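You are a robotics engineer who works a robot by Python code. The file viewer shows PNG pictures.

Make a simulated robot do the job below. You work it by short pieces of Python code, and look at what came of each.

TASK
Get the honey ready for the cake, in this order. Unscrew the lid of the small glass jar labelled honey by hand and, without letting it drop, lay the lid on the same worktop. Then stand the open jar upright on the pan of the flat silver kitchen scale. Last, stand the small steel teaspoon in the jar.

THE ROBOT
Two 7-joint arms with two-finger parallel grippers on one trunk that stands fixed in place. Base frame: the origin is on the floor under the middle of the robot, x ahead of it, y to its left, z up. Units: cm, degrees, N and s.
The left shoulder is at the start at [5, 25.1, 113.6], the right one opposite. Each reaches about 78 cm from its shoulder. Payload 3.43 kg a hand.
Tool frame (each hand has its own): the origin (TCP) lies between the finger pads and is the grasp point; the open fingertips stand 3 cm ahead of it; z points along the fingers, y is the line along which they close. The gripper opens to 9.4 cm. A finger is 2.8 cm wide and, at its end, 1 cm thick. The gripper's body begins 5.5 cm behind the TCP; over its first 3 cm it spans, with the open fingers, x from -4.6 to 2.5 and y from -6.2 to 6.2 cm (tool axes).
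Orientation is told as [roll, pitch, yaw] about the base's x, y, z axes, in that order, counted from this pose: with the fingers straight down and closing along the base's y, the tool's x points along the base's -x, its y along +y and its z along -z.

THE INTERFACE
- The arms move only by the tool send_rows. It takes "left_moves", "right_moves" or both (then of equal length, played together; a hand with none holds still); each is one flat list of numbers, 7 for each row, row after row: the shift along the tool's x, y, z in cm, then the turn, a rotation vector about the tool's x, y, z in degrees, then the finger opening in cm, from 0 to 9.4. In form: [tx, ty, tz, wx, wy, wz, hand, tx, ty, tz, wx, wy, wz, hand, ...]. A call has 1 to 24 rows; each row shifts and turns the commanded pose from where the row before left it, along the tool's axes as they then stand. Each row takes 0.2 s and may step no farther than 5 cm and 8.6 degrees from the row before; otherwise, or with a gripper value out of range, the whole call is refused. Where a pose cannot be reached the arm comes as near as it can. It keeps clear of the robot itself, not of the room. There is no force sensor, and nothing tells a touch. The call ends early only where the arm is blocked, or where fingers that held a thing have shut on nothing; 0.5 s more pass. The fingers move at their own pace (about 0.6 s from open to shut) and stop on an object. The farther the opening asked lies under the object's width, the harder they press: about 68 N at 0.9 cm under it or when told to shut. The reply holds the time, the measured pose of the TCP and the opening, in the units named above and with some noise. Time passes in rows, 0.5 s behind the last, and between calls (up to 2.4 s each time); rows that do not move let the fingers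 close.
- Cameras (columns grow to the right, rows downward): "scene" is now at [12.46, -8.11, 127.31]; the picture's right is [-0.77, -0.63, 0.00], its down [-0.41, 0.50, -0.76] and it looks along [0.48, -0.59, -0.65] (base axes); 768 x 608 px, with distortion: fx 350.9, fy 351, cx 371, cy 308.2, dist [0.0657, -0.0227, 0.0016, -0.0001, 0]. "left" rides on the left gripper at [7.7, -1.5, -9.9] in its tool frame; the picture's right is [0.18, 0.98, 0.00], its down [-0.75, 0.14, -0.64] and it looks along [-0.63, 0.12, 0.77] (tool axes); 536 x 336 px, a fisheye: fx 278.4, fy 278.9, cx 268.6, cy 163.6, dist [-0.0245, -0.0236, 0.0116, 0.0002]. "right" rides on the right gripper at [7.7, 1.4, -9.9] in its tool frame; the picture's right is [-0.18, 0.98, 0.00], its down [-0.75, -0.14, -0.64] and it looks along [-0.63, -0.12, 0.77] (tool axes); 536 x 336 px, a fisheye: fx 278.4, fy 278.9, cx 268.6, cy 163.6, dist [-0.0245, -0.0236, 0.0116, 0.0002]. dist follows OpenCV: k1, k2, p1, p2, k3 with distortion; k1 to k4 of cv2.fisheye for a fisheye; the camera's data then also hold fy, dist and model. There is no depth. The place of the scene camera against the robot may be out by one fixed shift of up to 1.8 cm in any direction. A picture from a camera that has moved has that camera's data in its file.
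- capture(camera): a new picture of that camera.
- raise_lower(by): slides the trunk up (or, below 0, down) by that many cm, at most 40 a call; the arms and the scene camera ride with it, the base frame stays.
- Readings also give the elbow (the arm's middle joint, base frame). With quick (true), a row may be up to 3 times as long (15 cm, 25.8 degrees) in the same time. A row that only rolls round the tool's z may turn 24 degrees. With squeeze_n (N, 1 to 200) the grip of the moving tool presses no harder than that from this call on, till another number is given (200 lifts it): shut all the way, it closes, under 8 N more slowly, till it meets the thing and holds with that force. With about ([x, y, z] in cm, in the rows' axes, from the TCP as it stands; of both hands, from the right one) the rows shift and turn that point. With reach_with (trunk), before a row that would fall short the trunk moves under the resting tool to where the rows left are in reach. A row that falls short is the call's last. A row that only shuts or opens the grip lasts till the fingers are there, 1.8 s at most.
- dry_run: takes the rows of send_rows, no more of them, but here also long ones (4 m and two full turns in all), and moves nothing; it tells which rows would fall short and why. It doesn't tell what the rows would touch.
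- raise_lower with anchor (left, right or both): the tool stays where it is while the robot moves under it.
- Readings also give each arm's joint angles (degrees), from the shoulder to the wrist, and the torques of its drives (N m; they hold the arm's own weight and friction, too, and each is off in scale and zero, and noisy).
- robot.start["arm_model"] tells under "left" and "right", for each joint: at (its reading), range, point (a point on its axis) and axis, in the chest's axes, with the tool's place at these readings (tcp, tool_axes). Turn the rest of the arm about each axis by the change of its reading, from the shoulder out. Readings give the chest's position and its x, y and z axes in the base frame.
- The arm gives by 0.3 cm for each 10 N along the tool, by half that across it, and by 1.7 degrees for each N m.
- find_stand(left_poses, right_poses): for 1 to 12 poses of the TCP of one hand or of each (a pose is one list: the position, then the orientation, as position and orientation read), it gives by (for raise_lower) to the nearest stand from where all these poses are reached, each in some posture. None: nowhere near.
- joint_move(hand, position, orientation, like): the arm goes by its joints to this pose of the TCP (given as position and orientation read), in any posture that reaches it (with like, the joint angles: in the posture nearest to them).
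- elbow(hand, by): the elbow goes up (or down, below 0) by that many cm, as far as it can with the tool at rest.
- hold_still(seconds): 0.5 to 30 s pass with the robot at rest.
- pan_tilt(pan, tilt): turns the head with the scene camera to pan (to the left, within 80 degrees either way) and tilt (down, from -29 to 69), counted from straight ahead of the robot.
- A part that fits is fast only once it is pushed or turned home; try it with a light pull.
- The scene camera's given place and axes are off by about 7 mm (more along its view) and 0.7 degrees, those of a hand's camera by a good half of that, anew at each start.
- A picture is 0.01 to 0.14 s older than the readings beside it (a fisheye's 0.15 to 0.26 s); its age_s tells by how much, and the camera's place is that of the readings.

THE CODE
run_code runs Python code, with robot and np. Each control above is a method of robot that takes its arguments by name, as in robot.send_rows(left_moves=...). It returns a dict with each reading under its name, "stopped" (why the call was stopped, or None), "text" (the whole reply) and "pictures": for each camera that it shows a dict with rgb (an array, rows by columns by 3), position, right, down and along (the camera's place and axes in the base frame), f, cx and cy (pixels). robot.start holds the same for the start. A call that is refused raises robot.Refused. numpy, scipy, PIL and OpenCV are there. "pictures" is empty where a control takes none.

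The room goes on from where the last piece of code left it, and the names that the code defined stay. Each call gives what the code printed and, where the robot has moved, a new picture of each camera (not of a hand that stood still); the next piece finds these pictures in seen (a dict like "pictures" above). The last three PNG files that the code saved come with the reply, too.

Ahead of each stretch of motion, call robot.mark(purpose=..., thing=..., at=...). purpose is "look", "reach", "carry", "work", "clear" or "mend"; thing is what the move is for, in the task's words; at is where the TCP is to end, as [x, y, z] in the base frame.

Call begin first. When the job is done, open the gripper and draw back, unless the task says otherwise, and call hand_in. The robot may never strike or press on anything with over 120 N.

Request:
begin()

```text
The code runs in /workdir/runs/start0.
time_s: 0.0
left_position: [27.64, -4.23, 128.4]
left_orientation: [-0.1, 0.0, 0.2]
left_grip_width: 9.39
left_joint angles: [133.9, -3.0, -72.2, 70.5, -49.8, 113.9, -90.3]
left_joint torques: [7.3, 4.19, 2.38, -2.26, -0.02, 0.06, 0.0]
left_elbow: [26.06, 21.81, 134.63]
right_position: [34.72, -37.32, 122.49]
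right_orientation: [0.0, -0.1, 0.0]
right_grip_width: 9.37
right_joint angles: [-8.0, 128.1, 34.0, 95.0, -48.6, 105.4, -154.7]
right_joint torques: [8.42, 9.32, 4.61, -4.03, 0.09, 0.01, 0.0]
right_elbow: [9.17, -47.71, 132.77]
trunk travel left (down, up): [-35.2, 8.0]
chest position: [0.01, -0.02, 113.59]
chest axes: [[1.0, 0.0, 0.0], [0.0, 1.0, 0.0], [0.0, 0.0, 1.0]]
head pan, tilt: [-50.8, 40.4]
at 0 s; pictures: scene, right, left
```

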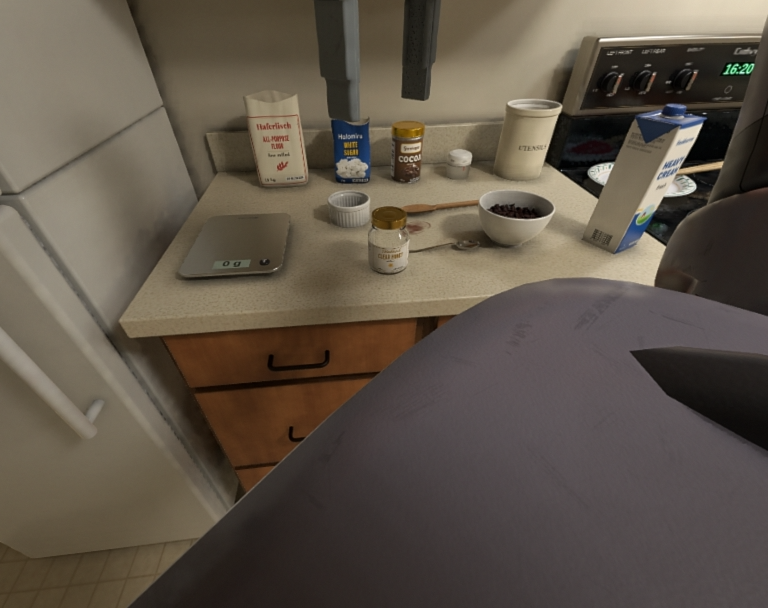

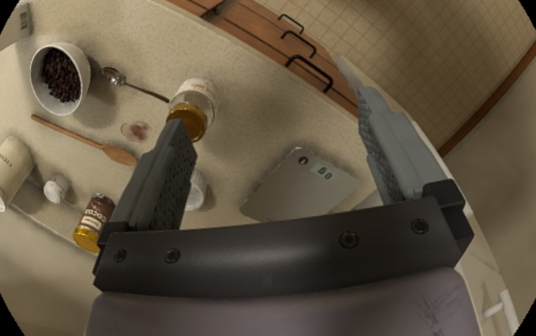

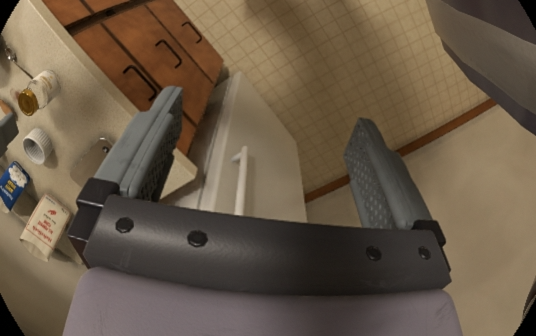

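```python
import cv2, json
from PIL import Image
S=robot.start
print(S.keys())
for k,v in S.items():
    if k not in('pictures',): print(k, v)
for c,p in S['pictures'].items():
    print(c,{k:v for k,v in p.items() if k!='rgb'})
def crop(p,box,s,name):
    im=Image.fromarray(np.asarray(p['rgb']).astype(np.uint8)).crop(box)
    im=im.resize((im.width*s,im.height*s),Image.BICUBIC); im.save(name)
crop(S['pictures']['scene'],(300,160,560,300),5,'a.png')
crop(S['pictures']['right'],(0,0,380,260),3,'b.png')
crop(S['pictures']['left'],(0,0,200,260),4,'c.png')
```

```text
dict_keys(['stopped', 'text', 'time_s', 'left_position', 'left_orientation', 'left_grip_width', 'left_joint angles', 'left_joint torques', 'left_elbow', 'right_position', 'right_orientation', 'right_grip_width', 'right_joint angles', 'right_joint torques', 'right_elbow', 'trunk travel left (down, up)', 'chest position', 'chest axes', 'head pan, tilt', 'pictures', 'arm_model'])
stopped None
text time_s: 0.0
left_position: [27.64, -4.23, 128.4]
left_orientation: [-0.1, 0.0, 0.2]
left_grip_width: 9.39
left_joint angles: [133.9, -3.0, -72.2, 70.5, -49.8, 113.9, -90.3]
left_joint torques: [7.3, 4.19, 2.38, -2.26, -0.02, 0.06, 0.0]
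left_elbow: [26.06, 21.81, 134.63]
right_position: [34.72, -37.32, 122.49]
right_orientation: [0.0, -0.1, 0.0]
right_grip_width: 9.37
right_joint angles: [-8.0, 128.1, 34.0, 95.0, -48.6, 105.4, -154.7]
right_joint torques: [8.42, 9.32, 4.61, -4.03, 0.09, 0.01, 0.0]
right_elbow: [9.17, -47.71, 132.77]
trunk travel left (down, up): [-35.2, 8.0]
chest position: [0.01, -0.02, 113.59]
chest axes: [[1.0, 0.0, 0.0], [0.0, 1.0, 0.0], [0.0, 0.0, 1.0]]
head pan, tilt: [-50.8, 40.4]
time_s 0.0
left_position [27.64, -4.23, 128.4]
left_orientation [-0.1, 0.0, 0.2]
left_grip_width 9.39
left_joint angles [133.9, -3.0, -72.2, 70.5, -49.8, 113.9, -90.3]
left_joint torques [7.3, 4.19, 2.38, -2.26, -0.02, 0.06, 0.0]
left_elbow [26.06, 21.81, 134.63]
right_position [34.72, -37.32, 122.49]
right_orientation [0.0, -0.1, 0.0]
right_grip_width 9.37
right_joint angles [-8.0, 128.1, 34.0, 95.0, -48.6, 105.4, -154.7]
right_joint torques [8.42, 9.32, 4.61, -4.03, 0.09, 0.01, 0.0]
right_elbow [9.17, -47.71, 132.77]
trunk travel left (down, up) [-35.2, 8.0]
chest position [0.01, -0.02, 113.59]
chest axes [[1.0, 0.0, 0.0], [0.0, 1.0, 0.0], [0.0, 0.0, 1.0]]
head pan, tilt [-50.8, 40.4]
arm_model {'left': {'at': [133.86, -3.04, -72.2, 70.5, -49.77, 113.87, -90.34], 'range': [[-66.0, 170.0], [-23.0, 147.0], [-147.0, 147.0], [2.0, 144.0], [-164.0, 164.0], [-115.0, 115.0], [-172.0, 172.0]], 'point': [[5.0, 18.67, 0.0], [5.0, 25.11, 0.0], [11.43, 24.64, 6.18], [25.93, 21.64, 20.96], [27.51, 13.75, 25.88], [27.64, -4.15, 33.83], [27.64, -4.16, 28.33]], 'axis': [[0.0, -1.0, 0.0], [-0.6929, 0.0, 0.721], [-0.72, 0.053, -0.6919], [0.6481, -0.3053, -0.6977], [-0.0063, 0.9139, -0.4058], [1.0, 0.007, 0.0001], [-0.0001, 0.0012, 1.0]], 'slides': [False, False, False, False, False, False, False], 'tcp': [27.64, -4.17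, 14.83], 'tool_axes': [[-1.0, -0.001, -0.0001], [-0.001, 1.0, -0.0012], [0.0001, -0.0012, -1.0]]}, 'right': {'at': [-8.02, 128.15, 34.02, 94.96, -48.6, 105.43, -154.67], 'range': [[-66.0, 170.0], [-23.0, 147.0], [-147.0, 147.0], [2.0, 144.0], [-164.0, 164.0], [-115.0, 115.0], [-172.0, 172.0]], 'point': [[5.0, -18.67, 0.0], [5.0, -25.11, 0.0], [5.77, -32.14, 5.46], [9.33, -47.83, 18.84], [17.68, -45.53, 22.57], [34.75, -37.46, 27.78], [34.75, -37.46, 22.28]], 'axis': [[0.0, -1.0, 0.0], [-0.9902, 0.0, 0.1395], [0.0862, -0.7864, 0.6116], [-0.4631, 0.512, 0.7235], [0.8714, 0.4122, 0.266], [-0.4278, 0.9039, 0.0006], [-0.0003, 0.0005, -1.0]], 'slides': [False, False, False, False, False, False, False], 'tcp': [34.74, -37.45, 8.78], 'tool_axes': [[-1.0, 0.0, 0.0003], [0.0, 1.0, 0.0005], [-0.0003, 0.0005, -1.0]]}}
scene {'position': array([ 12.46,  -8.11, 127.31]), 'right': array([-0.7749, -0.6321,  0.    ]), 'down': array([-0.4098,  0.5024, -0.7614]), 'along': array([ 0.4813, -0.59  , -0.6483]), 'f': 350.9, 'cx': 371.0, 'cy': 308.2, 'fy': 351.0, 'dist': array([ 0.0657, -0.0227,  0.0016, -0.0001,  0.    ]), 'model': 'radial', 'age_s': 0.032}
right {'position': array([ 26.88, -36.1 , 132.45]), 'right': array([1.854e-01, 9.827e-01, 3.000e-04]), 'down': array([ 0.7533, -0.1423,  0.6421]), 'along': array([ 0.631 , -0.1189, -0.7666]), 'f': 278.4, 'cx': 268.6, 'cy': 163.6, 'fy': 278.9, 'dist': array([-0.0245, -0.0236,  0.0116,  0.0002]), 'model': 'fisheye', 'age_s': 0.154}
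left {'position': array([ 19.91,  -5.69, 138.52]), 'right': array([-1.846e-01,  9.828e-01, -8.000e-04]), 'down': array([0.7545, 0.1422, 0.6407]), 'along': array([ 0.6299,  0.1176, -0.7678]), 'f': 278.4, 'cx': 268.6, 'cy': 163.6, 'fy': 278.9, 'dist': array([-0.0245, -0.0236,  0.0116,  0.0002]), 'model': 'fisheye', 'age_s': 0.157}
at 0 s; pictures: a.png, b.png, c.png
```

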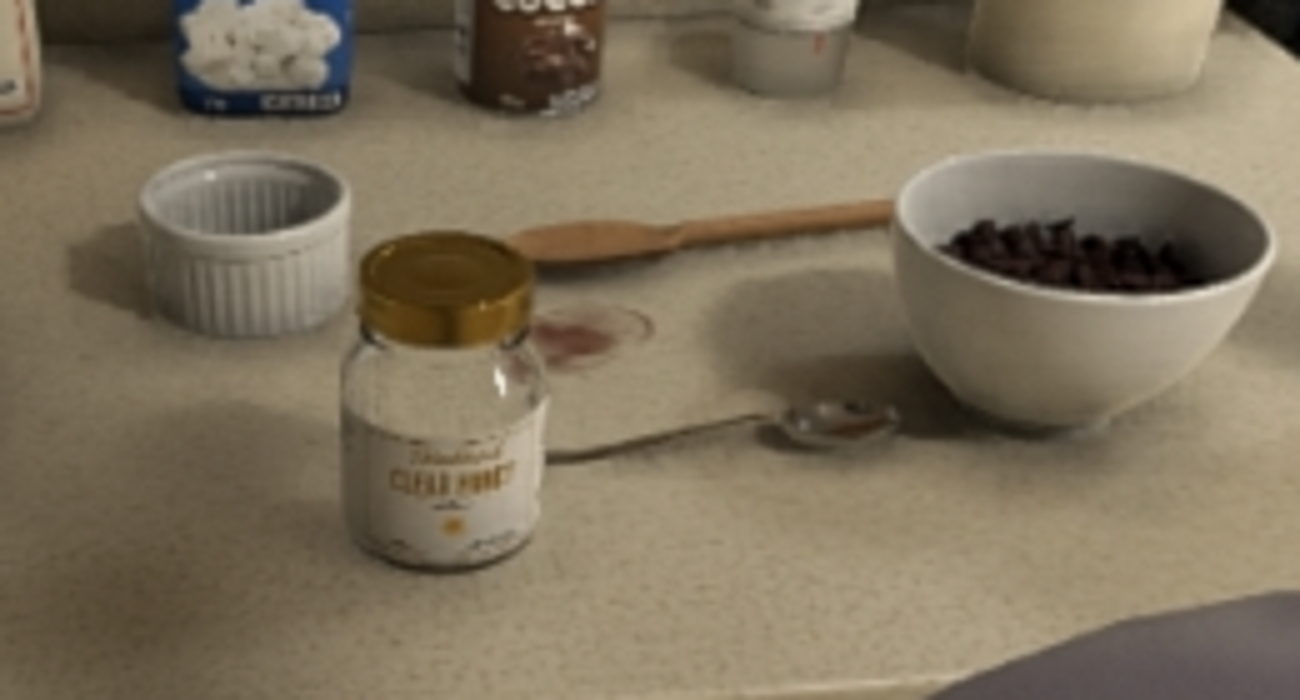

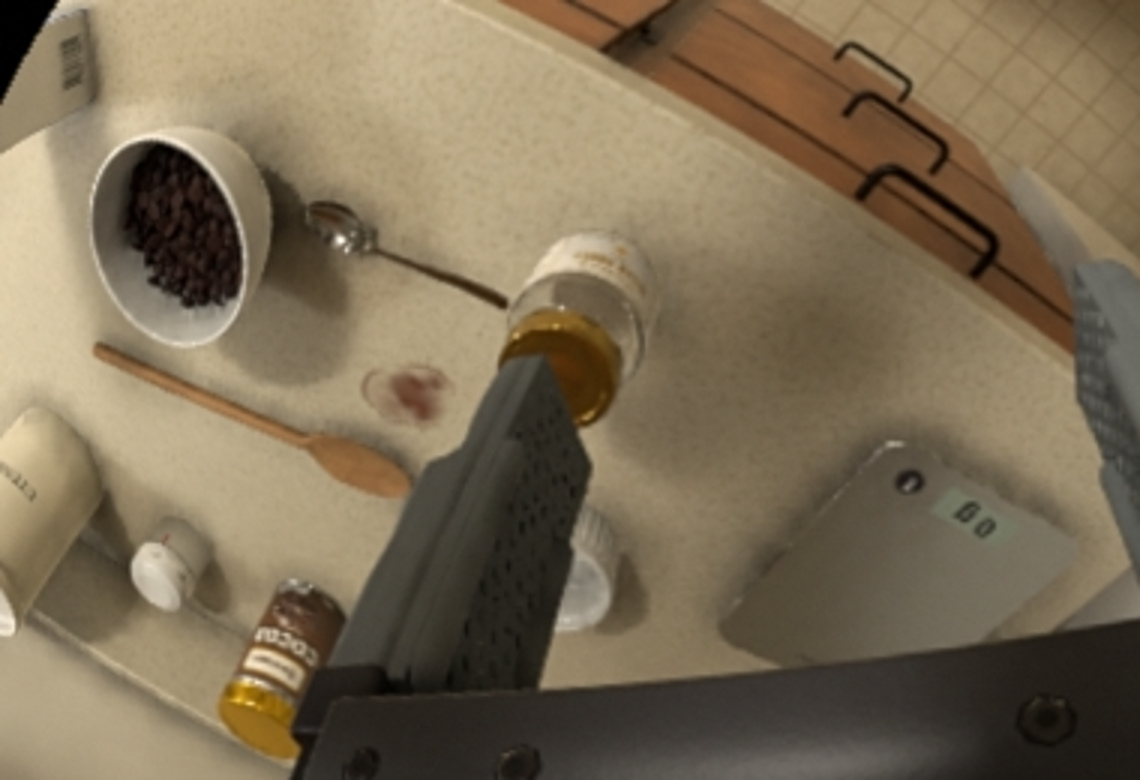

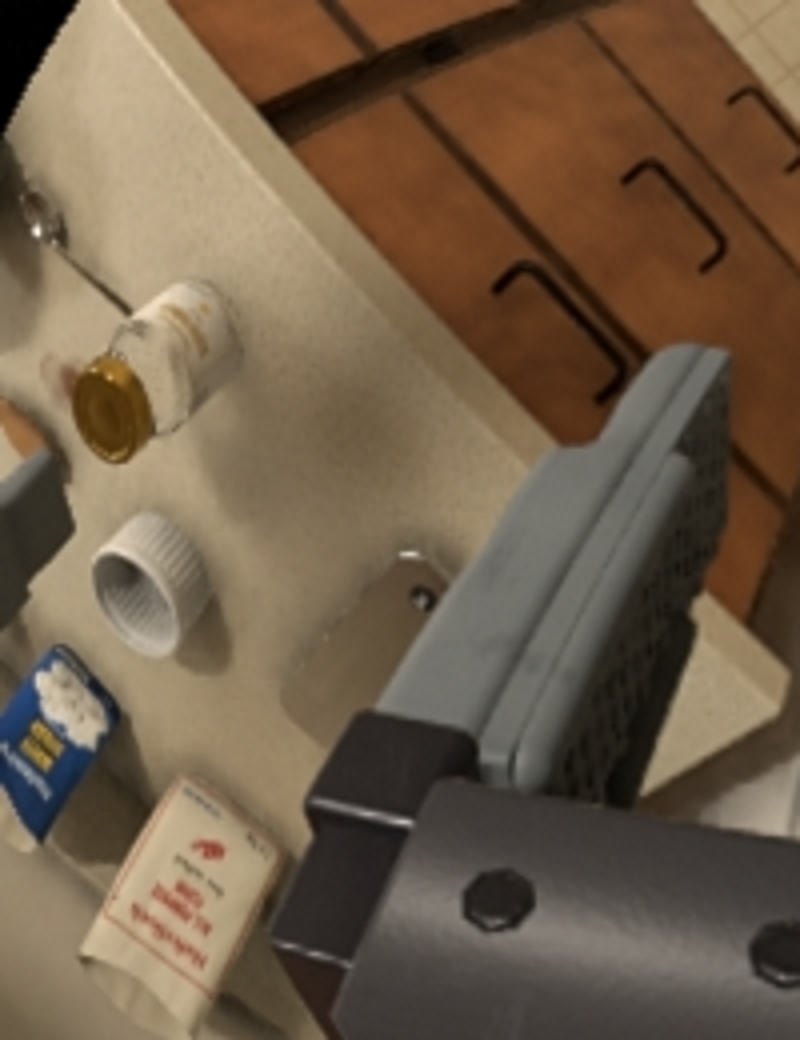

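```python
from scipy.spatial.transform import Rotation as Rot
from scipy.optimize import least_squares
np.set_printoptions(precision=2,suppress=True,linewidth=160)
def Kof(p): return np.array([[p['f'],0,p['cx']],[0,p['fy'],p['cy']],[0,0,1.]])
def Rof(p): return np.array([p['right'],p['down'],p['along']],float)
def ray(p,uv):
    a=np.array(uv,float).reshape(-1,1,2)
    if p['model']=='fisheye': n=cv2.fisheye.undistortPoints(a,Kof(p),np.array(p['dist'],float))
    else: n=cv2.undistortPoints(a,Kof(p),np.array(p['dist'],float))
    n=n.reshape(-1,2); d=np.c_[n,np.ones(len(n))]@Rof(p); d/=np.linalg.norm(d,axis=1)[:,None]
    return d[0] if np.ndim(uv)==1 else d
def proj(p,X):
    Xc=(np.array(X,float).reshape(-1,3)-p['position'])@Rof(p).T
    if p['model']=='fisheye': u,_=cv2.fisheye.projectPoints(Xc.reshape(-1,1,3),np.zeros(3),np.zeros(3),Kof(p),np.array(p['dist'],float))
    else: u,_=cv2.projectPoints(Xc.reshape(-1,1,3),np.zeros(3),np.zeros(3),Kof(p),np.array(p['dist'],float))
    u=u.reshape(-1,2)
    return u[0] if np.ndim(X)==1 else u
def onz(p,uv,z):
    d=ray(p,uv); o=np.array(p['position'])
    if d.ndim==1: return o+d*(z-o[2])/d[2]
    return o+d*((z-o[2])/d[:,2])[:,None]
def tri(obs):
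    A=np.zeros((3,3));b=np.zeros(3)
    for p,uv in obs:
        d=ray(p,uv);M=np.eye(3)-np.outer(d,d);A+=M;b+=M@p['position']
    X=np.linalg.solve(A,b)
    return X,[np.round(proj(p,X)-np.array(uv),1) for p,uv in obs]
P0=S['pictures'];sc,rc,lc=P0['scene'],P0['right'],P0['left']
a=lambda x,y:(300+x/5-.5,160+y/5-.5); b=lambda x,y:(x/3-.5,y/3-.5); c=lambda x,y:(x/4-.5,y/4-.5)
print('lid top',tri([(sc,a(447,271)),(lc,c(103,415))]))
print('lid top',tri([(sc,a(447,271)),(lc,c(103,415)),(rc,b(556,380))]))
print('spoon bowl',tri([(sc,a(838,421)),(lc,c(42,214)),(rc,b(340,227))]))
print('wood spoon neck',tri([(sc,a(680,238)),(rc,b(310,441))]))
print('stain',tri([(sc,a(575,338)),(rc,b(415,392))]))
print('scale button',tri([(sc,(264.5,261.5)),(rc,b(909,482)),(lc,c(421,598))]))
print('ramekin',tri([(sc,a(243,196)),(lc,c(135,603))]))
print('salt',tri([(sc,(460,153)),(rc,b(158,575))]))
crop(sc,(110,180,410,350),4,'a.png')
```

```text
lid top (array([ 42.95, -49.95, 102.78]), [array([ 0.1, -0.1]), array([0.1, 0.1])])
lid top (array([ 43.15, -50.27, 102.58]), [array([0.2, 0.1]), array([0. , 0.4]), array([ 0. , -0.3])])
spoon bowl (array([ 35.1 , -63.48,  94.09]), [array([-1.5,  0.5]), array([-0.4,  0.7]), array([-1. , -1.5])])
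wood spoon neck (array([ 47.71, -73.02,  94.38]), [array([-1.3, -0.2]), array([-1. , -0.9])])
stain (array([ 46.63, -63.69,  93.76]), [array([-0.6, -0.1]), array([-0.5, -0.4])])
scale button (array([ 58.42, -35.96,  94.64]), [array([-0. , -0.2]), array([-0. ,  0.4]), array([ 0.2, -0.4])])
ramekin (array([ 60.64, -59.62,  97.18]), [array([-0.1,  0.1]), array([-0.1, -0. ])])
salt (array([ 51.7 , -89.17, 100.82]), [array([-0.7, -0. ]), array([-0.5, -0.4])])
at 0 s; pictures: a.png
```

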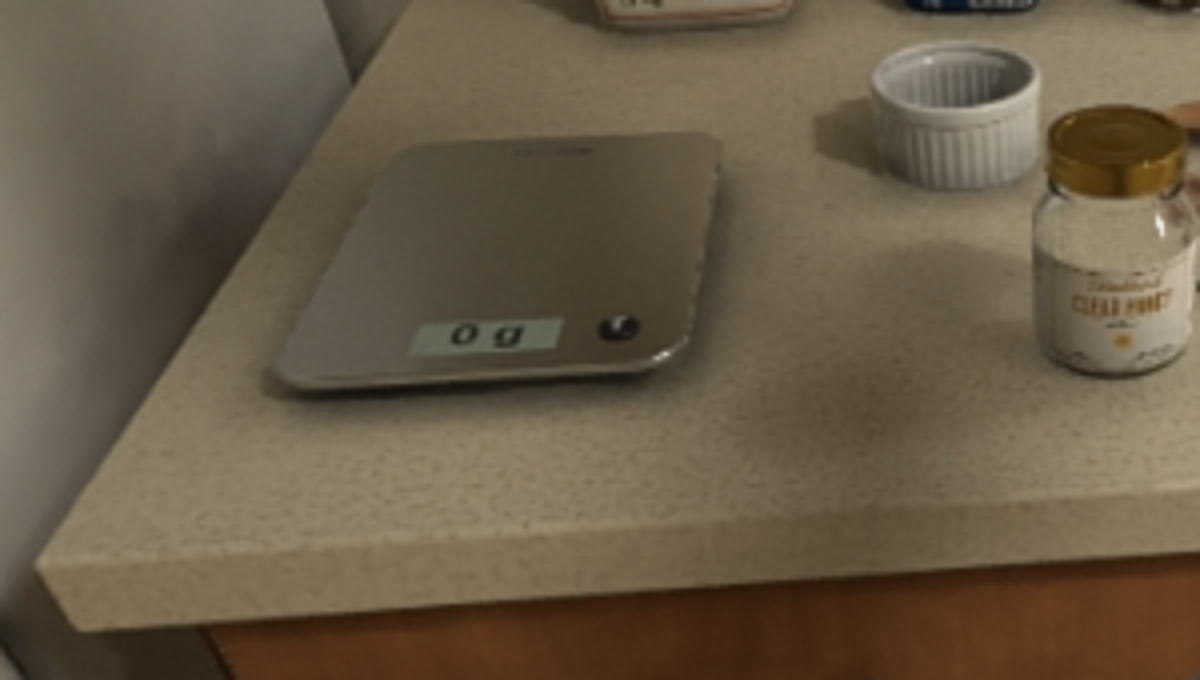

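```python
def ortho(p,z,x0,x1,y0,y1,s=10,grid=5):
    # picture up = +x, left = +y
    xs=np.arange(x1,x0,-1/s); ys=np.arange(y1,y0,-1/s)
    X,Y=np.meshgrid(xs,ys,indexing='ij')
    uv=proj(p,np.c_[X.ravel(),Y.ravel(),np.full(X.size,z)]).reshape(len(xs),len(ys),2).astype(np.float32)
    im=cv2.remap(np.asarray(p['rgb']).astype(np.uint8),uv[...,0],uv[...,1],cv2.INTER_CUBIC)
    if grid:
        ov=im.copy()
        for x in range(int(np.ceil(x0/grid)*grid),int(x1)+1,grid):
            cv2.line(ov,(0,int((x1-x)*s)),(im.shape[1],int((x1-x)*s)),(0,255,255),1); cv2.putText(im,str(x),(2,int((x1-x)*s)-2),0,.4,(255,255,0),1);cv2.putText(ov,str(x),(2,int((x1-x)*s)-2),0,.4,(255,255,0),1)
        for y in range(int(np.ceil(y0/grid)*grid),int(y1)+1,grid):
            cv2.line(ov,(int((y1-y)*s),0),(int((y1-y)*s),im.shape[0]),(0,255,255),1); cv2.putText(im,str(y),(int((y1-y)*s)+2,12),0,.4,(255,255,0),1);cv2.putText(ov,str(y),(int((y1-y)*s)+2,12),0,.4,(255,255,0),1)
        im=cv2.addWeighted(im,.7,ov,.3,0)
    return im
Image.fromarray(ortho(sc,93,0,95,-110,-10)).save('a.png')
Image.fromarray(ortho(rc,93,0,95,-110,-10)).save('b.png')
d=lambda x,y:(110+x/4-.5,180+y/4-.5)
print('corner',tri([(sc,d(38,566)),(lc,c(785,680))]))
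for n,q in dict(fl=(272,378),fr=(688,366),br=(724,133),bl=(395,146)).items(): print(n,onz(sc,d(*q),94.4))
print(onz(sc,d(38,566),93),onz(sc,d(1100,494),93))
```

```text
corner (array([ 59.16, -13.96,  96.04]), [array([-1.5,  1. ]), array([-1., -0.])])
fl [ 66.29 -25.04  94.4 ]
fr [ 54.26 -36.08  94.4 ]
br [ 69.61 -51.37  94.4 ]
bl [ 81.14 -39.59  94.4 ]
[ 63.76 -14.75  93.  ] [ 37.1 -41.6  93. ]
at 0 s; pictures: a.png, b.png
```

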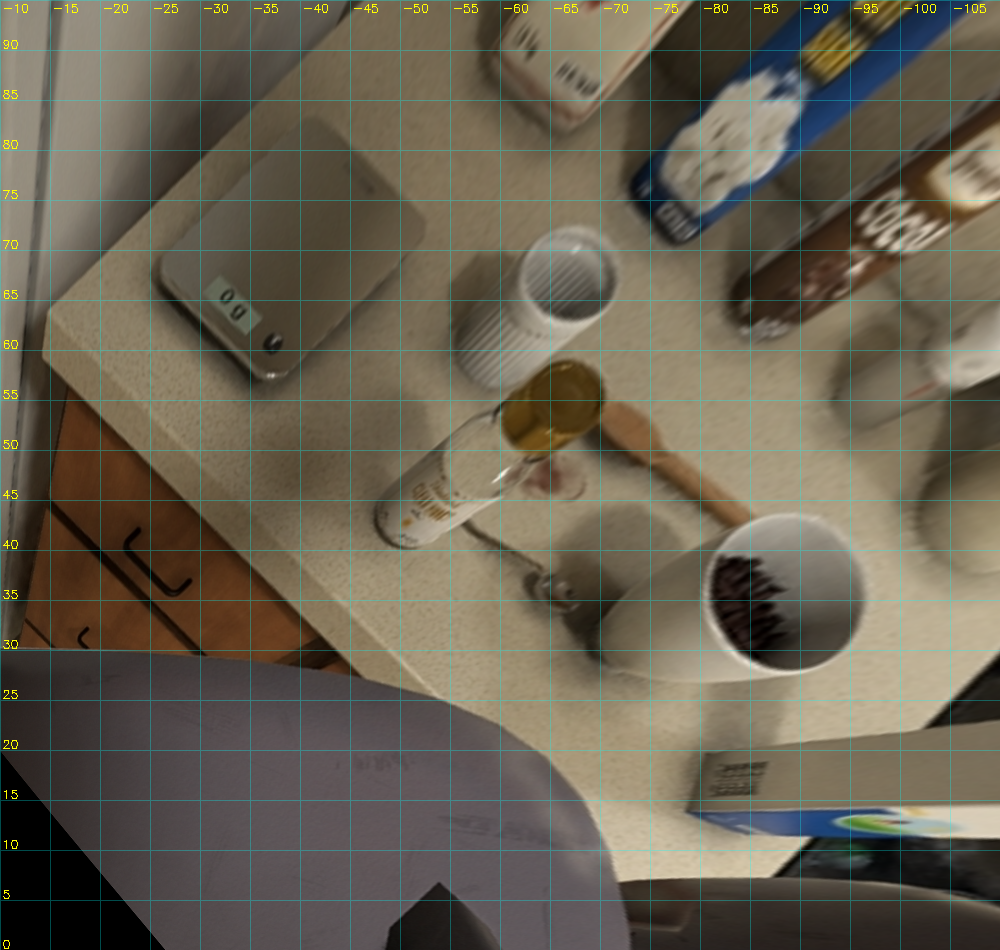

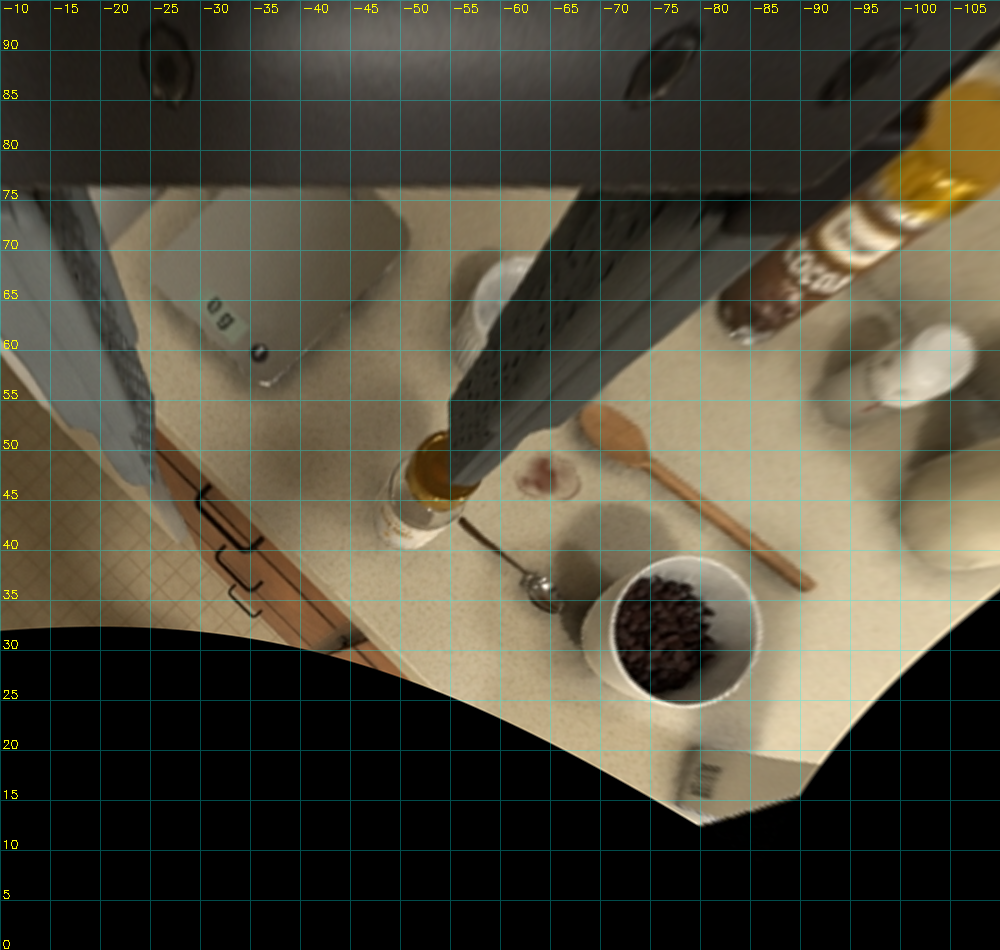

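```python
def overlay(p,box,s,curves,name=None,col=(0,255,0)):
    im=Image.fromarray(np.asarray(p['rgb']).astype(np.uint8)).crop(box)
    im=np.array(im.resize((im.width*s,im.height*s),Image.BICUBIC))
    for C in curves:
        uv=(proj(p,np.array(C).reshape(-1,3))+.5-np.array(box[:2]))*s
        for u in uv:
            if np.all(np.abs(u)<1e4): cv2.circle(im,(int(u[0]),int(u[1])),1,col,-1)
    if name: Image.fromarray(im).save(name)
    return im
def circ(c,r,n=60,R=np.eye(3)):
    t=np.linspace(0,2*np.pi,n,endpoint=False); return np.array(c)+(np.c_[r*np.cos(t),r*np.sin(t),0*t])@R.T
def avgcap(cam,n=4):
    ps=[robot.capture(camera=cam)['pictures'][cam] for i in range(n)]
    p=dict(ps[0]); p['rgb']=np.mean([np.asarray(q['rgb'],float) for q in ps],0).round().astype(np.uint8)
    for k in('position','right','down','along'): p[k]=np.mean([q[k] for q in ps],0)
    return p
sc0=avgcap('scene');rc0=avgcap('right');lc0=avgcap('left')
J=np.array([43.15,-50.27])
cur=[circ([*J,102.6],2.75),circ([*J,101.1],2.75),circ([*J,99.3],3.35),circ([*J,93.6],3.35)]
i1=overlay(sc0,(355,195,425,285),10,cur);i0=overlay(sc0,(355,195,425,285),10,[])
Image.fromarray(np.hstack([i0,i1])).save('a.png')
Image.fromarray(np.hstack([overlay(rc0,(155,65,235,155),9,cur),overlay(lc0,(5,50,85,140),9,cur)])).save('b.png')
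R0=np.diag([-1.,1,-1])
def Rori(o): return Rot.from_euler('xyz',o,degrees=True).as_matrix()@R0
def ori(R): return Rot.from_matrix(R@R0.T).as_euler('xyz',degrees=True)
def Rht(h,t,roll=0):
    h,t=np.radians([h,t]); z=np.array([np.sin(t)*np.cos(h),np.sin(t)*np.sin(h),-np.cos(t)]); x=np.array([np.cos(t)*np.cos(h),np.cos(t)*np.sin(h),np.sin(t)])
    return np.c_[x,np.cross(z,x),z]@Rot.from_euler('z',roll,degrees=True).as_matrix()
def rows_from(p,R,way):
    out=[]
    for q,Q,g in way:
        out+=list(R.T@(np.array(q,float)-p))+list(Rot.from_matrix(R.T@Q).as_rotvec(degrees=True))+[g]
        p,R=np.array(q,float),Q
    return [float(v) for v in out]
cap=robot.capture(camera='right'); print(cap['text'])
```

```text
taken
at 0 s; pictures: a.png, b.png
```

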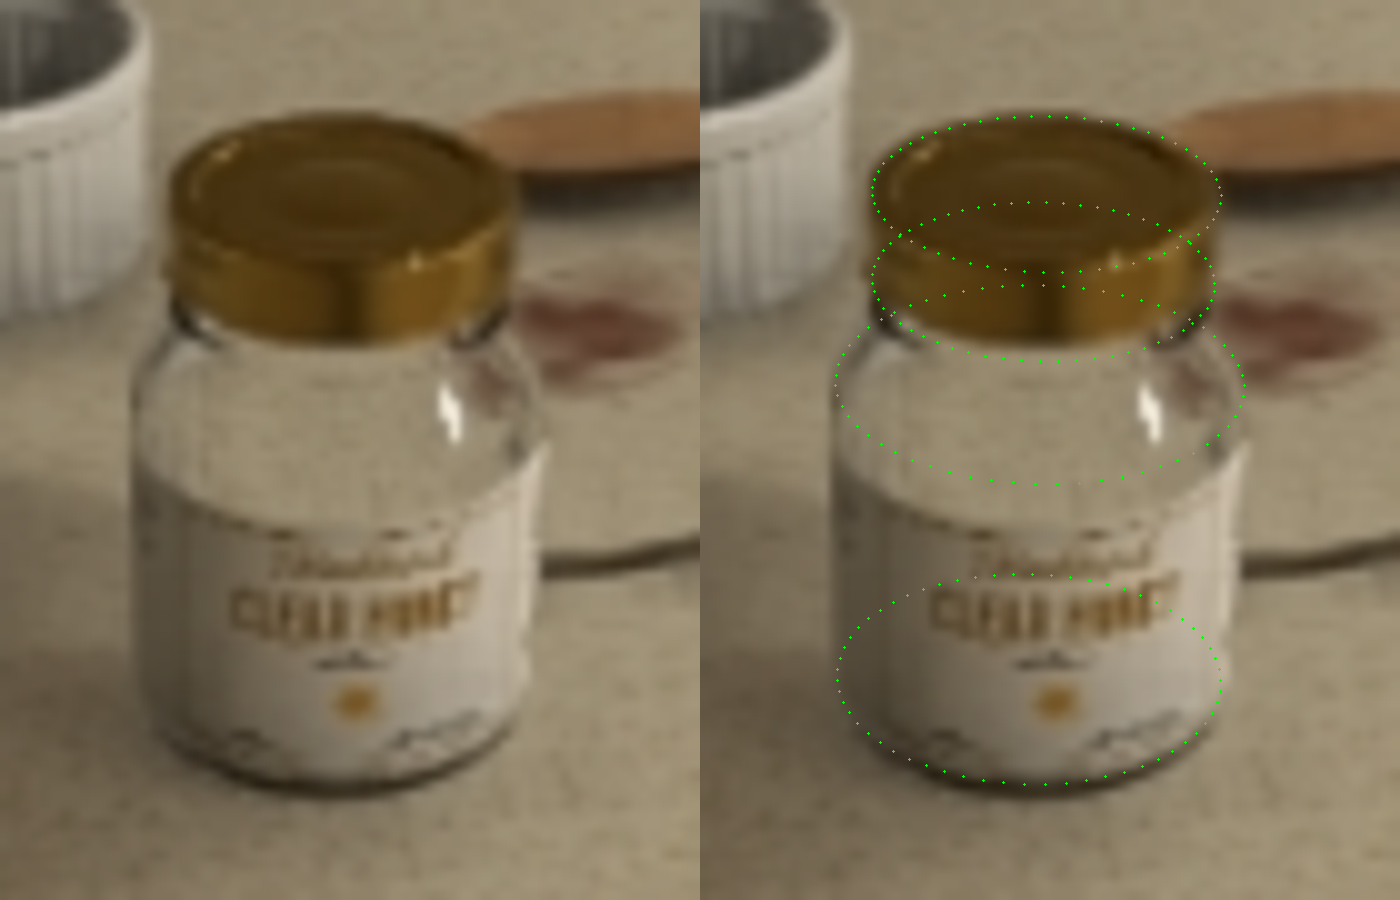

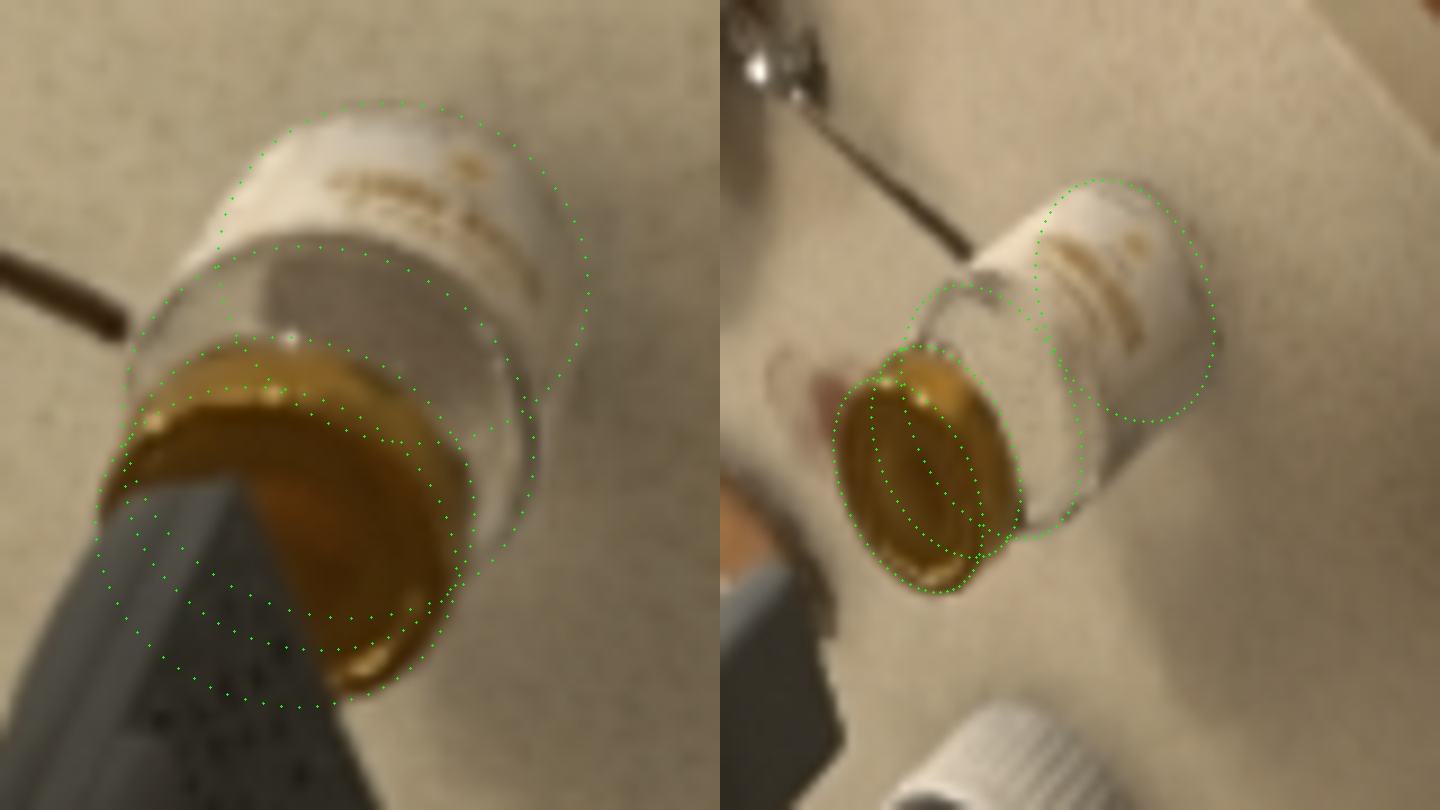

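```python
crop(lc0,(170,50,340,240),5,'a.png'); crop(sc0,(0,0,300,608),2,'b.png')
print('handle mount',tri([(sc0,(99,404)),(lc0,(235,158))]))
print('handle end',tri([(sc0,(89,433)),(lc0,(245,148))]))
print('floor',onz(sc0,(30,557),3),onz(lc0,(240,72),3))
def pose(r,h): return np.array(r[h+'_position'],float),Rori(r[h+'_orientation'])
pR,RR=pose(S,'right');pL,RL=pose(S,'left')
H=np.array([40,-24.]); zb=99
Y=lambda y:Rori([0,0,y])
RLh=Rht(-58,90); pLh=np.array([*H,zb+3.7])-0.5*RLh[:,2]
wr=[([*J,110],Y(-150),9.4),([*J,104.4],Y(-150),9.4),([*H,zb+11.35],Y(-290),5.5),([*H,zb+11.35],Y(-290),5.5)]+[([*H,zb+11.35],Y(y),5.5) for y in(-200,-110,-20,30)]
wl=[(pL,RL,9.4),(pL,RL,9.4),(pLh-10*RLh[:,2],RLh,9.4)]+[(pLh,RLh,6.7)]*5
r=robot.dry_run(left_moves=rows_from(pL,RL,wl),right_moves=rows_from(pR,RR,wr)); print(r)
```

```text
handle mount (array([73.39, -6.57, 73.08]), [array([-3. ,  2.2]), array([-1.7, -0. ])])
handle end (array([70.1 , -3.62, 71.68]), [array([-0.6,  0.5]), array([-0.3,  0. ])])
floor [111.26  27.6    3.  ] [ 73.53 -10.73   3.  ]
{'stopped': None, 'text': 'every row is in reach', 'every row is in reach': '', 'pictures': {}}
at 0 s; pictures: scene, a.png, b.png
```

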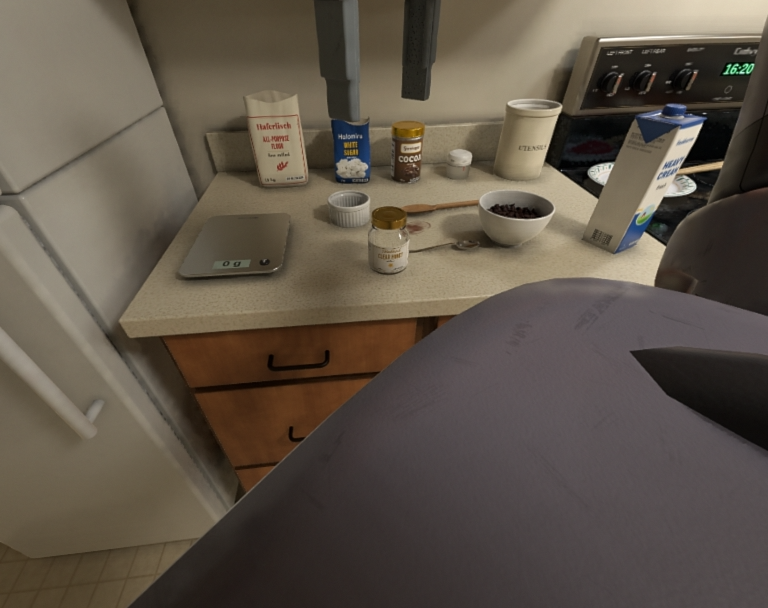

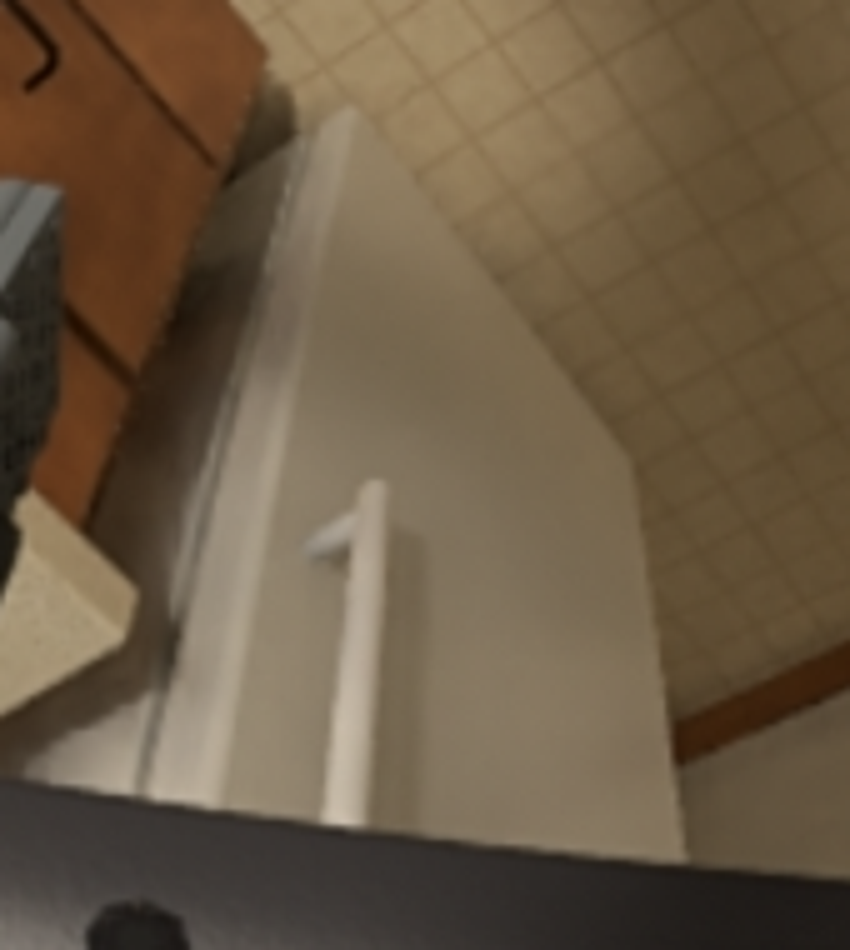

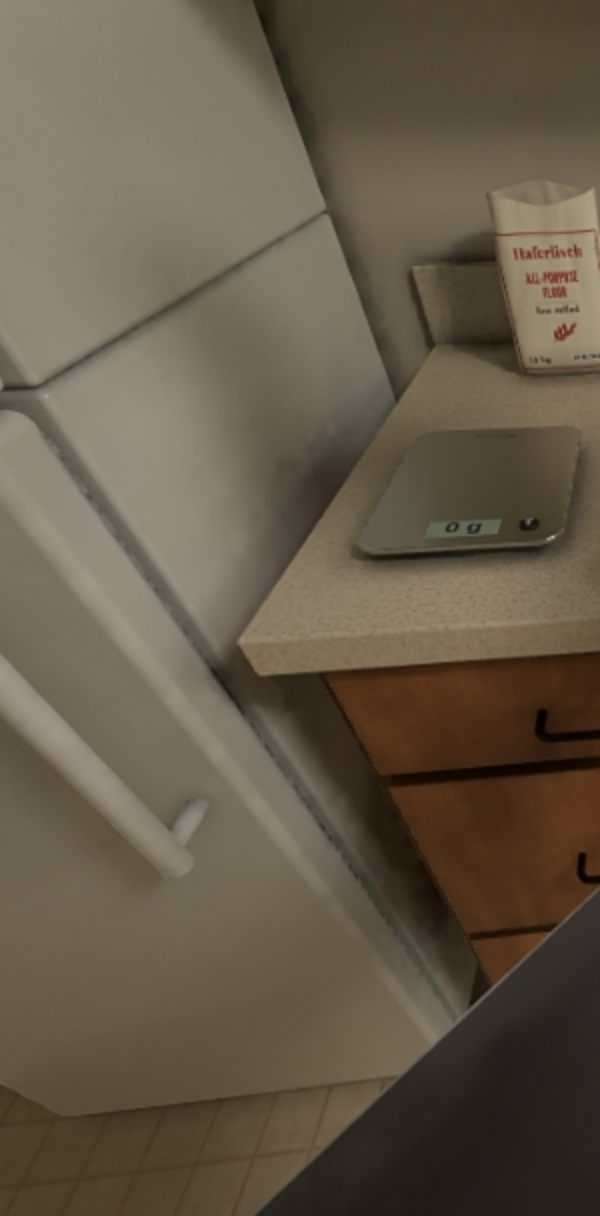

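```python
H=np.array([45,-27.]); zb=99
RLh=Rht(-65,90); pLh=np.array([*H,zb+3.7])-0.5*RLh[:,2]
def dr(wr=None,wl=None,pr=None,pl=None):
    kw={}
    if wr: kw['right_moves']=rows_from(*(pr or CMD['right'][:2]),wr)
    if wl: kw['left_moves']=rows_from(*(pl or CMD['left'][:2]),wl)
    try: return robot.dry_run(**kw)['text']
    except robot.Refused as e: return 'REF '+str(e)
am=S['arm_model']
CMD={h:[np.array(S['chest position'])*[0,0,1]+am[h]['tcp'],R0.copy(),9.4] for h in('left','right')}
print(CMD)
for y0 in(-290,-305,-320):
    wr=[([*J,108.5],Y(-150),9.4),([*J,104.4],Y(-150),9.4),([*H,zb+11.35],Y(y0),5.5),([*H,zb+11.35],Y(y0),5.5)]+[([*H,zb+11.35],Y(y),5.5) for y in(-200,-110,-20,10,20,30,40,50,60)]
    wl=[(pLh-10*RLh[:,2],RLh,9.4)]*3+[(pLh,RLh,6.7)]*10
    print(y0,dr(wr,wl))
SC=np.array([69.0,-39.3])
for hd,t in((25,55),(35,60),(20,45)):
    Rg=Rht(hd,t); pg=np.array([*H,zb+8.7])-2*Rg[:,2]; Rs=Rht(-8,t); ps=np.array([*SC,94.4+8.7])-2*Rs[:,2]
    wr=[([48,-44,110],Y(30),6),([48,-44,96],Y(-60),6),([45,-44,104],Y(-100),6),(pg-8*Rg[:,2],Rg,8),(pg,Rg,8),(pg,Rg,5),(pg,Rg,5),(ps,Rs,5)]
    wl=[(pLh-10*RLh[:,2],RLh,9.4)]+[(pLh,RLh,6.7)]*4+[(pLh,RLh,9.4)]+[(pLh-10*RLh[:,2],RLh,9.4)]*2
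    print(hd,t,dr(wr,wl))
```

```text
{'left': [array([ 27.64,  -4.17, 128.42]), array([[-1.,  0.,  0.],
       [ 0.,  1.,  0.],
       [ 0.,  0., -1.]]), 9.4], 'right': [array([ 34.74, -37.45, 122.37]), array([[-1.,  0.,  0.],
       [ 0.,  1.,  0.],
       [ 0.,  0., -1.]]), 9.4]}
-290 right hand would fall short: row 12, 13 (row 12: joint 1, 7 at its end (1 is at the shoulder); short by 0.2 cm and 10.0 degrees; another posture of the arm reaches the last pose; with reach_with the robot looks for a place from which the rows are in reach)
-305 right hand would fall short: row 12, 13 (row 12: joint 1, 7 at its end (1 is at the shoulder); short by 0.2 cm and 10.0 degrees; another posture of the arm reaches the last pose; with reach_with the robot looks for a place from which the rows are in reach)
-320 right hand would fall short: row 12, 13 (row 12: joint 1, 7 at its end (1 is at the shoulder); short by 0.2 cm and 10.0 degrees; another posture of the arm reaches the last pose; with reach_with the robot looks for a place from which the rows are in reach)
25 55 right hand would fall short: row 1, 2 (row 1: joint 6, 7 at its end (1 is at the shoulder); short by 7.7 cm and 12.0 degrees; another posture of the arm reaches the last pose; with reach_with the robot looks for a place from which the rows are in reach)
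35 60 right hand would fall short: row 1, 2 (row 1: joint 6, 7 at its end (1 is at the shoulder); short by 7.7 cm and 12.0 degrees; another posture of the arm reaches the last pose; with reach_with the robot looks for a place from which the rows are in reach)
20 45 right hand would fall short: row 1, 2 (row 1: joint 6, 7 at its end (1 is at the shoulder); short by 7.7 cm and 12.0 degrees; another posture of the arm reaches the last pose; with reach_with the robot looks for a place from which the rows are in reach)
at 0 s; pictures: scene
```

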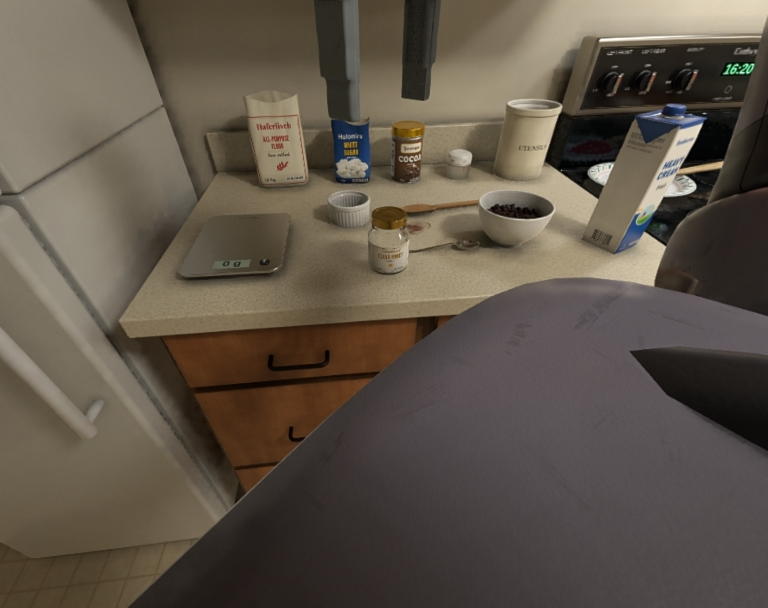

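```python
for hd,t in((25,55),(35,60),(20,45)):
    Rg=Rht(hd,t); pg=np.array([*H,zb+8.7])-2*Rg[:,2]; Rs=Rht(-8,t); ps=np.array([*SC,94.4+8.7])-2*Rs[:,2]
    wr=[([48,-44,110],Y(-50),6),([48,-44,96],Y(-60),6),([45,-44,104],Y(-100),6),(pg-8*Rg[:,2],Rg,8),(pg,Rg,8),(pg,Rg,5),(pg,Rg,5),(ps,Rs,5)]
    wl=[(pLh-10*RLh[:,2],RLh,9.4)]+[(pLh,RLh,6.7)]*4+[(pLh,RLh,9.4)]+[(pLh-10*RLh[:,2],RLh,9.4)]*2
    print(hd,t,dr(wr,wl))
# spoon: camera toward handle end (heading 47), fingers leaning toward the spoon's bowl
for t in(0,-10,-20,-30):
    Rp=Rht(47,t); pp=np.array([41.5,-58,93.2])-3*Rp[:,2]; Rs=Rht(-8,90+t); ps=np.array([*SC,107])-3*Rs[:,2]
    print(t,dr([(pp+[0,0,10],Rp,4),(pp,Rp,4),(pp+[0,0,10],Rp,0),(ps+[0,0,12],Rs,0),(ps,Rs,0)]))
```

```text
25 55 every row is in reach
35 60 every row is in reach
20 45 every row is in reach
0 every row is in reach
-10 right hand would fall short: row 5 (row 5: joint 1, 5 at its end (1 is at the shoulder); short by 3.8 cm and 0.0 degrees; another posture of the arm reaches the last pose; with reach_with the robot looks for a place from which the rows are in reach)
-20 every row is in reach
-30 every row is in reach
at 0 s; pictures: scene
```

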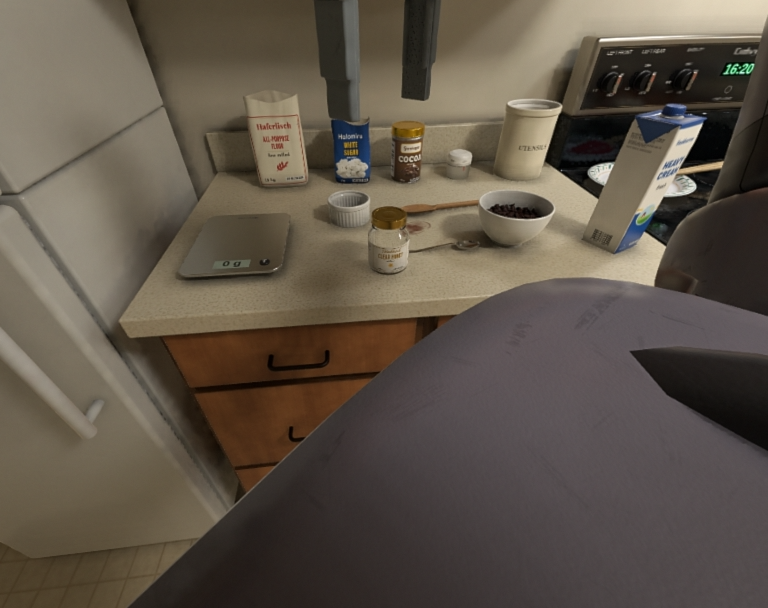

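```python
from scipy.special import comb
def prof(n,k=2):
    w=np.array([min(1,(i+1)/(k+1),(n-i)/(k+1)) for i in range(n)]); return np.cumsum(w)/w.sum()
def bez(P,s,arc=True):
    P=np.array(P,float);n=len(P)-1
    f=lambda t:sum(comb(n,i)*((1-t)**(n-i)*t**i)[:,None]*P[i] for i in range(n+1))
    if not arc: return f(np.array(s))
    t=np.linspace(0,1,400);L=np.r_[0,np.cumsum(np.linalg.norm(np.diff(f(t),axis=0),axis=1))]
    if L[-1]<1e-9: return f(np.array(s))
    return f(np.interp(s,L/L[-1],t))
def path(h,pts,R1=None,g=None,n=10,rv=None,rs=(0,1),gs=(0,1),k=2,start=None):
    p0,Ra,g0=start or CMD[h]
    if g is None: g=g0
    if rv is None: rv=np.zeros(3) if R1 is None else Rot.from_matrix(R1@Ra.T).as_rotvec(degrees=True)
    s=prof(n,k);P=bez([p0]+list(pts),s)
    u=np.clip((s-rs[0])/(rs[1]-rs[0]),0,1);v=np.clip((s-gs[0])/(gs[1]-gs[0]),0,1)
    return [(P[i],Rot.from_rotvec(np.array(rv)*u[i],degrees=True).as_matrix()@Ra,float(np.clip(g0+(g-g0)*v[i],0,9.4))) for i in range(n)]
LOG=[]
def show(r):
    print('t',r.get('time_s'),'stopped',r['stopped'],'chest',r['chest position'])
    for h in('left','right'):
        if h+'_position' in r:
            p,R=pose(r,h)
            print(h,p,'err',p-CMD[h][0],'rot',Rot.from_matrix(R@CMD[h][1].T).as_rotvec(degrees=True),'grip',r[h+'_grip_width'],'\n   q',r[h+'_joint angles'],'tau',r[h+'_joint torques'],'elbow',r[h+'_elbow'])
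def send(wr=None,wl=None,**kw):
    if wr: kw['right_moves']=rows_from(*CMD['right'][:2],wr)
    if wl: kw['left_moves']=rows_from(*CMD['left'][:2],wl)
    r=robot.send_rows(**kw)
    if wr: CMD['right']=[np.array(wr[-1][0],float),wr[-1][1],wr[-1][2]]
    if wl: CMD['left']=[np.array(wl[-1][0],float),wl[-1][1],wl[-1][2]]
    LOG.append(r);show(r)
    if r['stopped']: print(r['text'])
    return r
def mark(p,t,at): robot.mark(purpose=p,thing=t,at=[float(v) for v in at])
def steps(h,w):
    a=np.array(rows_from(*CMD[h][:2],w)).reshape(-1,7); return np.linalg.norm(a[:,:3],axis=1).max(),np.linalg.norm(a[:,3:6],axis=1).max()
wr=path('right',[[*J,119],[*J,108.0]],rv=[0,0,-150],g=8.4,n=20)
wl=path('left',[[38,-10,110],pLh-9*RLh[:,2]],RLh,n=20)
print(steps('right',wr),steps('left',wl)); t=dr(wr,wl);print(t)
if t.startswith('every'):
    mark('reach','lid of the honey jar',wr[-1][0]); r=send(wr,wl); print(r['text'])
```

```text
(np.float64(1.2759887762140203), np.float64(8.333333333333348)) (np.float64(1.8139071166055636), np.float64(7.518973882082401))
every row is in reach
t 4.5 stopped None chest [0.01, 0.04, 113.61]
left [ 40.98 -18.28 102.83] err [-0.01  0.11  0.13] rot [-0.09 -0.04  0.1 ] grip 9.39 
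   q [104.3, -2.7, -124.8, 102.3, -34.5, -47.9, -35.6] tau [10.32, 2.05, 3.6, -0.73, -0.39, -0.64, -0.1] elbow [33.6, 22.09, 119.7]
right [ 43.25 -50.3  108.02] err [ 0.1  -0.03  0.02] rot [-0.22 -0.01  0.1 ] grip 8.39 
   q [-23.1, 135.7, 2.0, 79.5, -42.7, 75.8, -36.0] tau [11.55, 11.0, 4.15, -4.87, 0.08, 0.0, -0.06] elbow [15.28, -45.85, 132.39]
time_s: 4.5
left_position: [40.98, -18.28, 102.83]
left_orientation: [179.9, 89.9, -65.0]
left_grip_width: 9.39
left_joint angles: [104.3, -2.7, -124.8, 102.3, -34.5, -47.9, -35.6]
left_joint torques: [10.32, 2.05, 3.6, -0.73, -0.39, -0.64, -0.1]
left_elbow: [33.6, 22.09, 119.7]
right_position: [43.25, -50.3, 108.02]
right_orientation: [0.2, -0.1, -149.9]
right_grip_width: 8.39
right_joint angles: [-23.1, 135.7, 2.0, 79.5, -42.7, 75.8, -36.0]
right_joint torques: [11.55, 11.0, 4.15, -4.87, 0.08, 0.0, -0.06]
right_elbow: [15.28, -45.85, 132.39]
left joints allow a turn about the tool's z of: [50.0, -280.0]
right joints allow a turn about the tool's z of: [210.0, -140.0]
trunk travel left (down, up): [-35.2, 8.0]
chest position: [0.01, 0.04, 113.61]
chest axes: [[1.0, 0.0, -0.0001], [0.0, 1.0, 0.0001], [0.0001, -0.0001, 1.0]]
head pan, tilt: [-50.8, 40.4]
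at 4 s; pictures: scene, right, left
```

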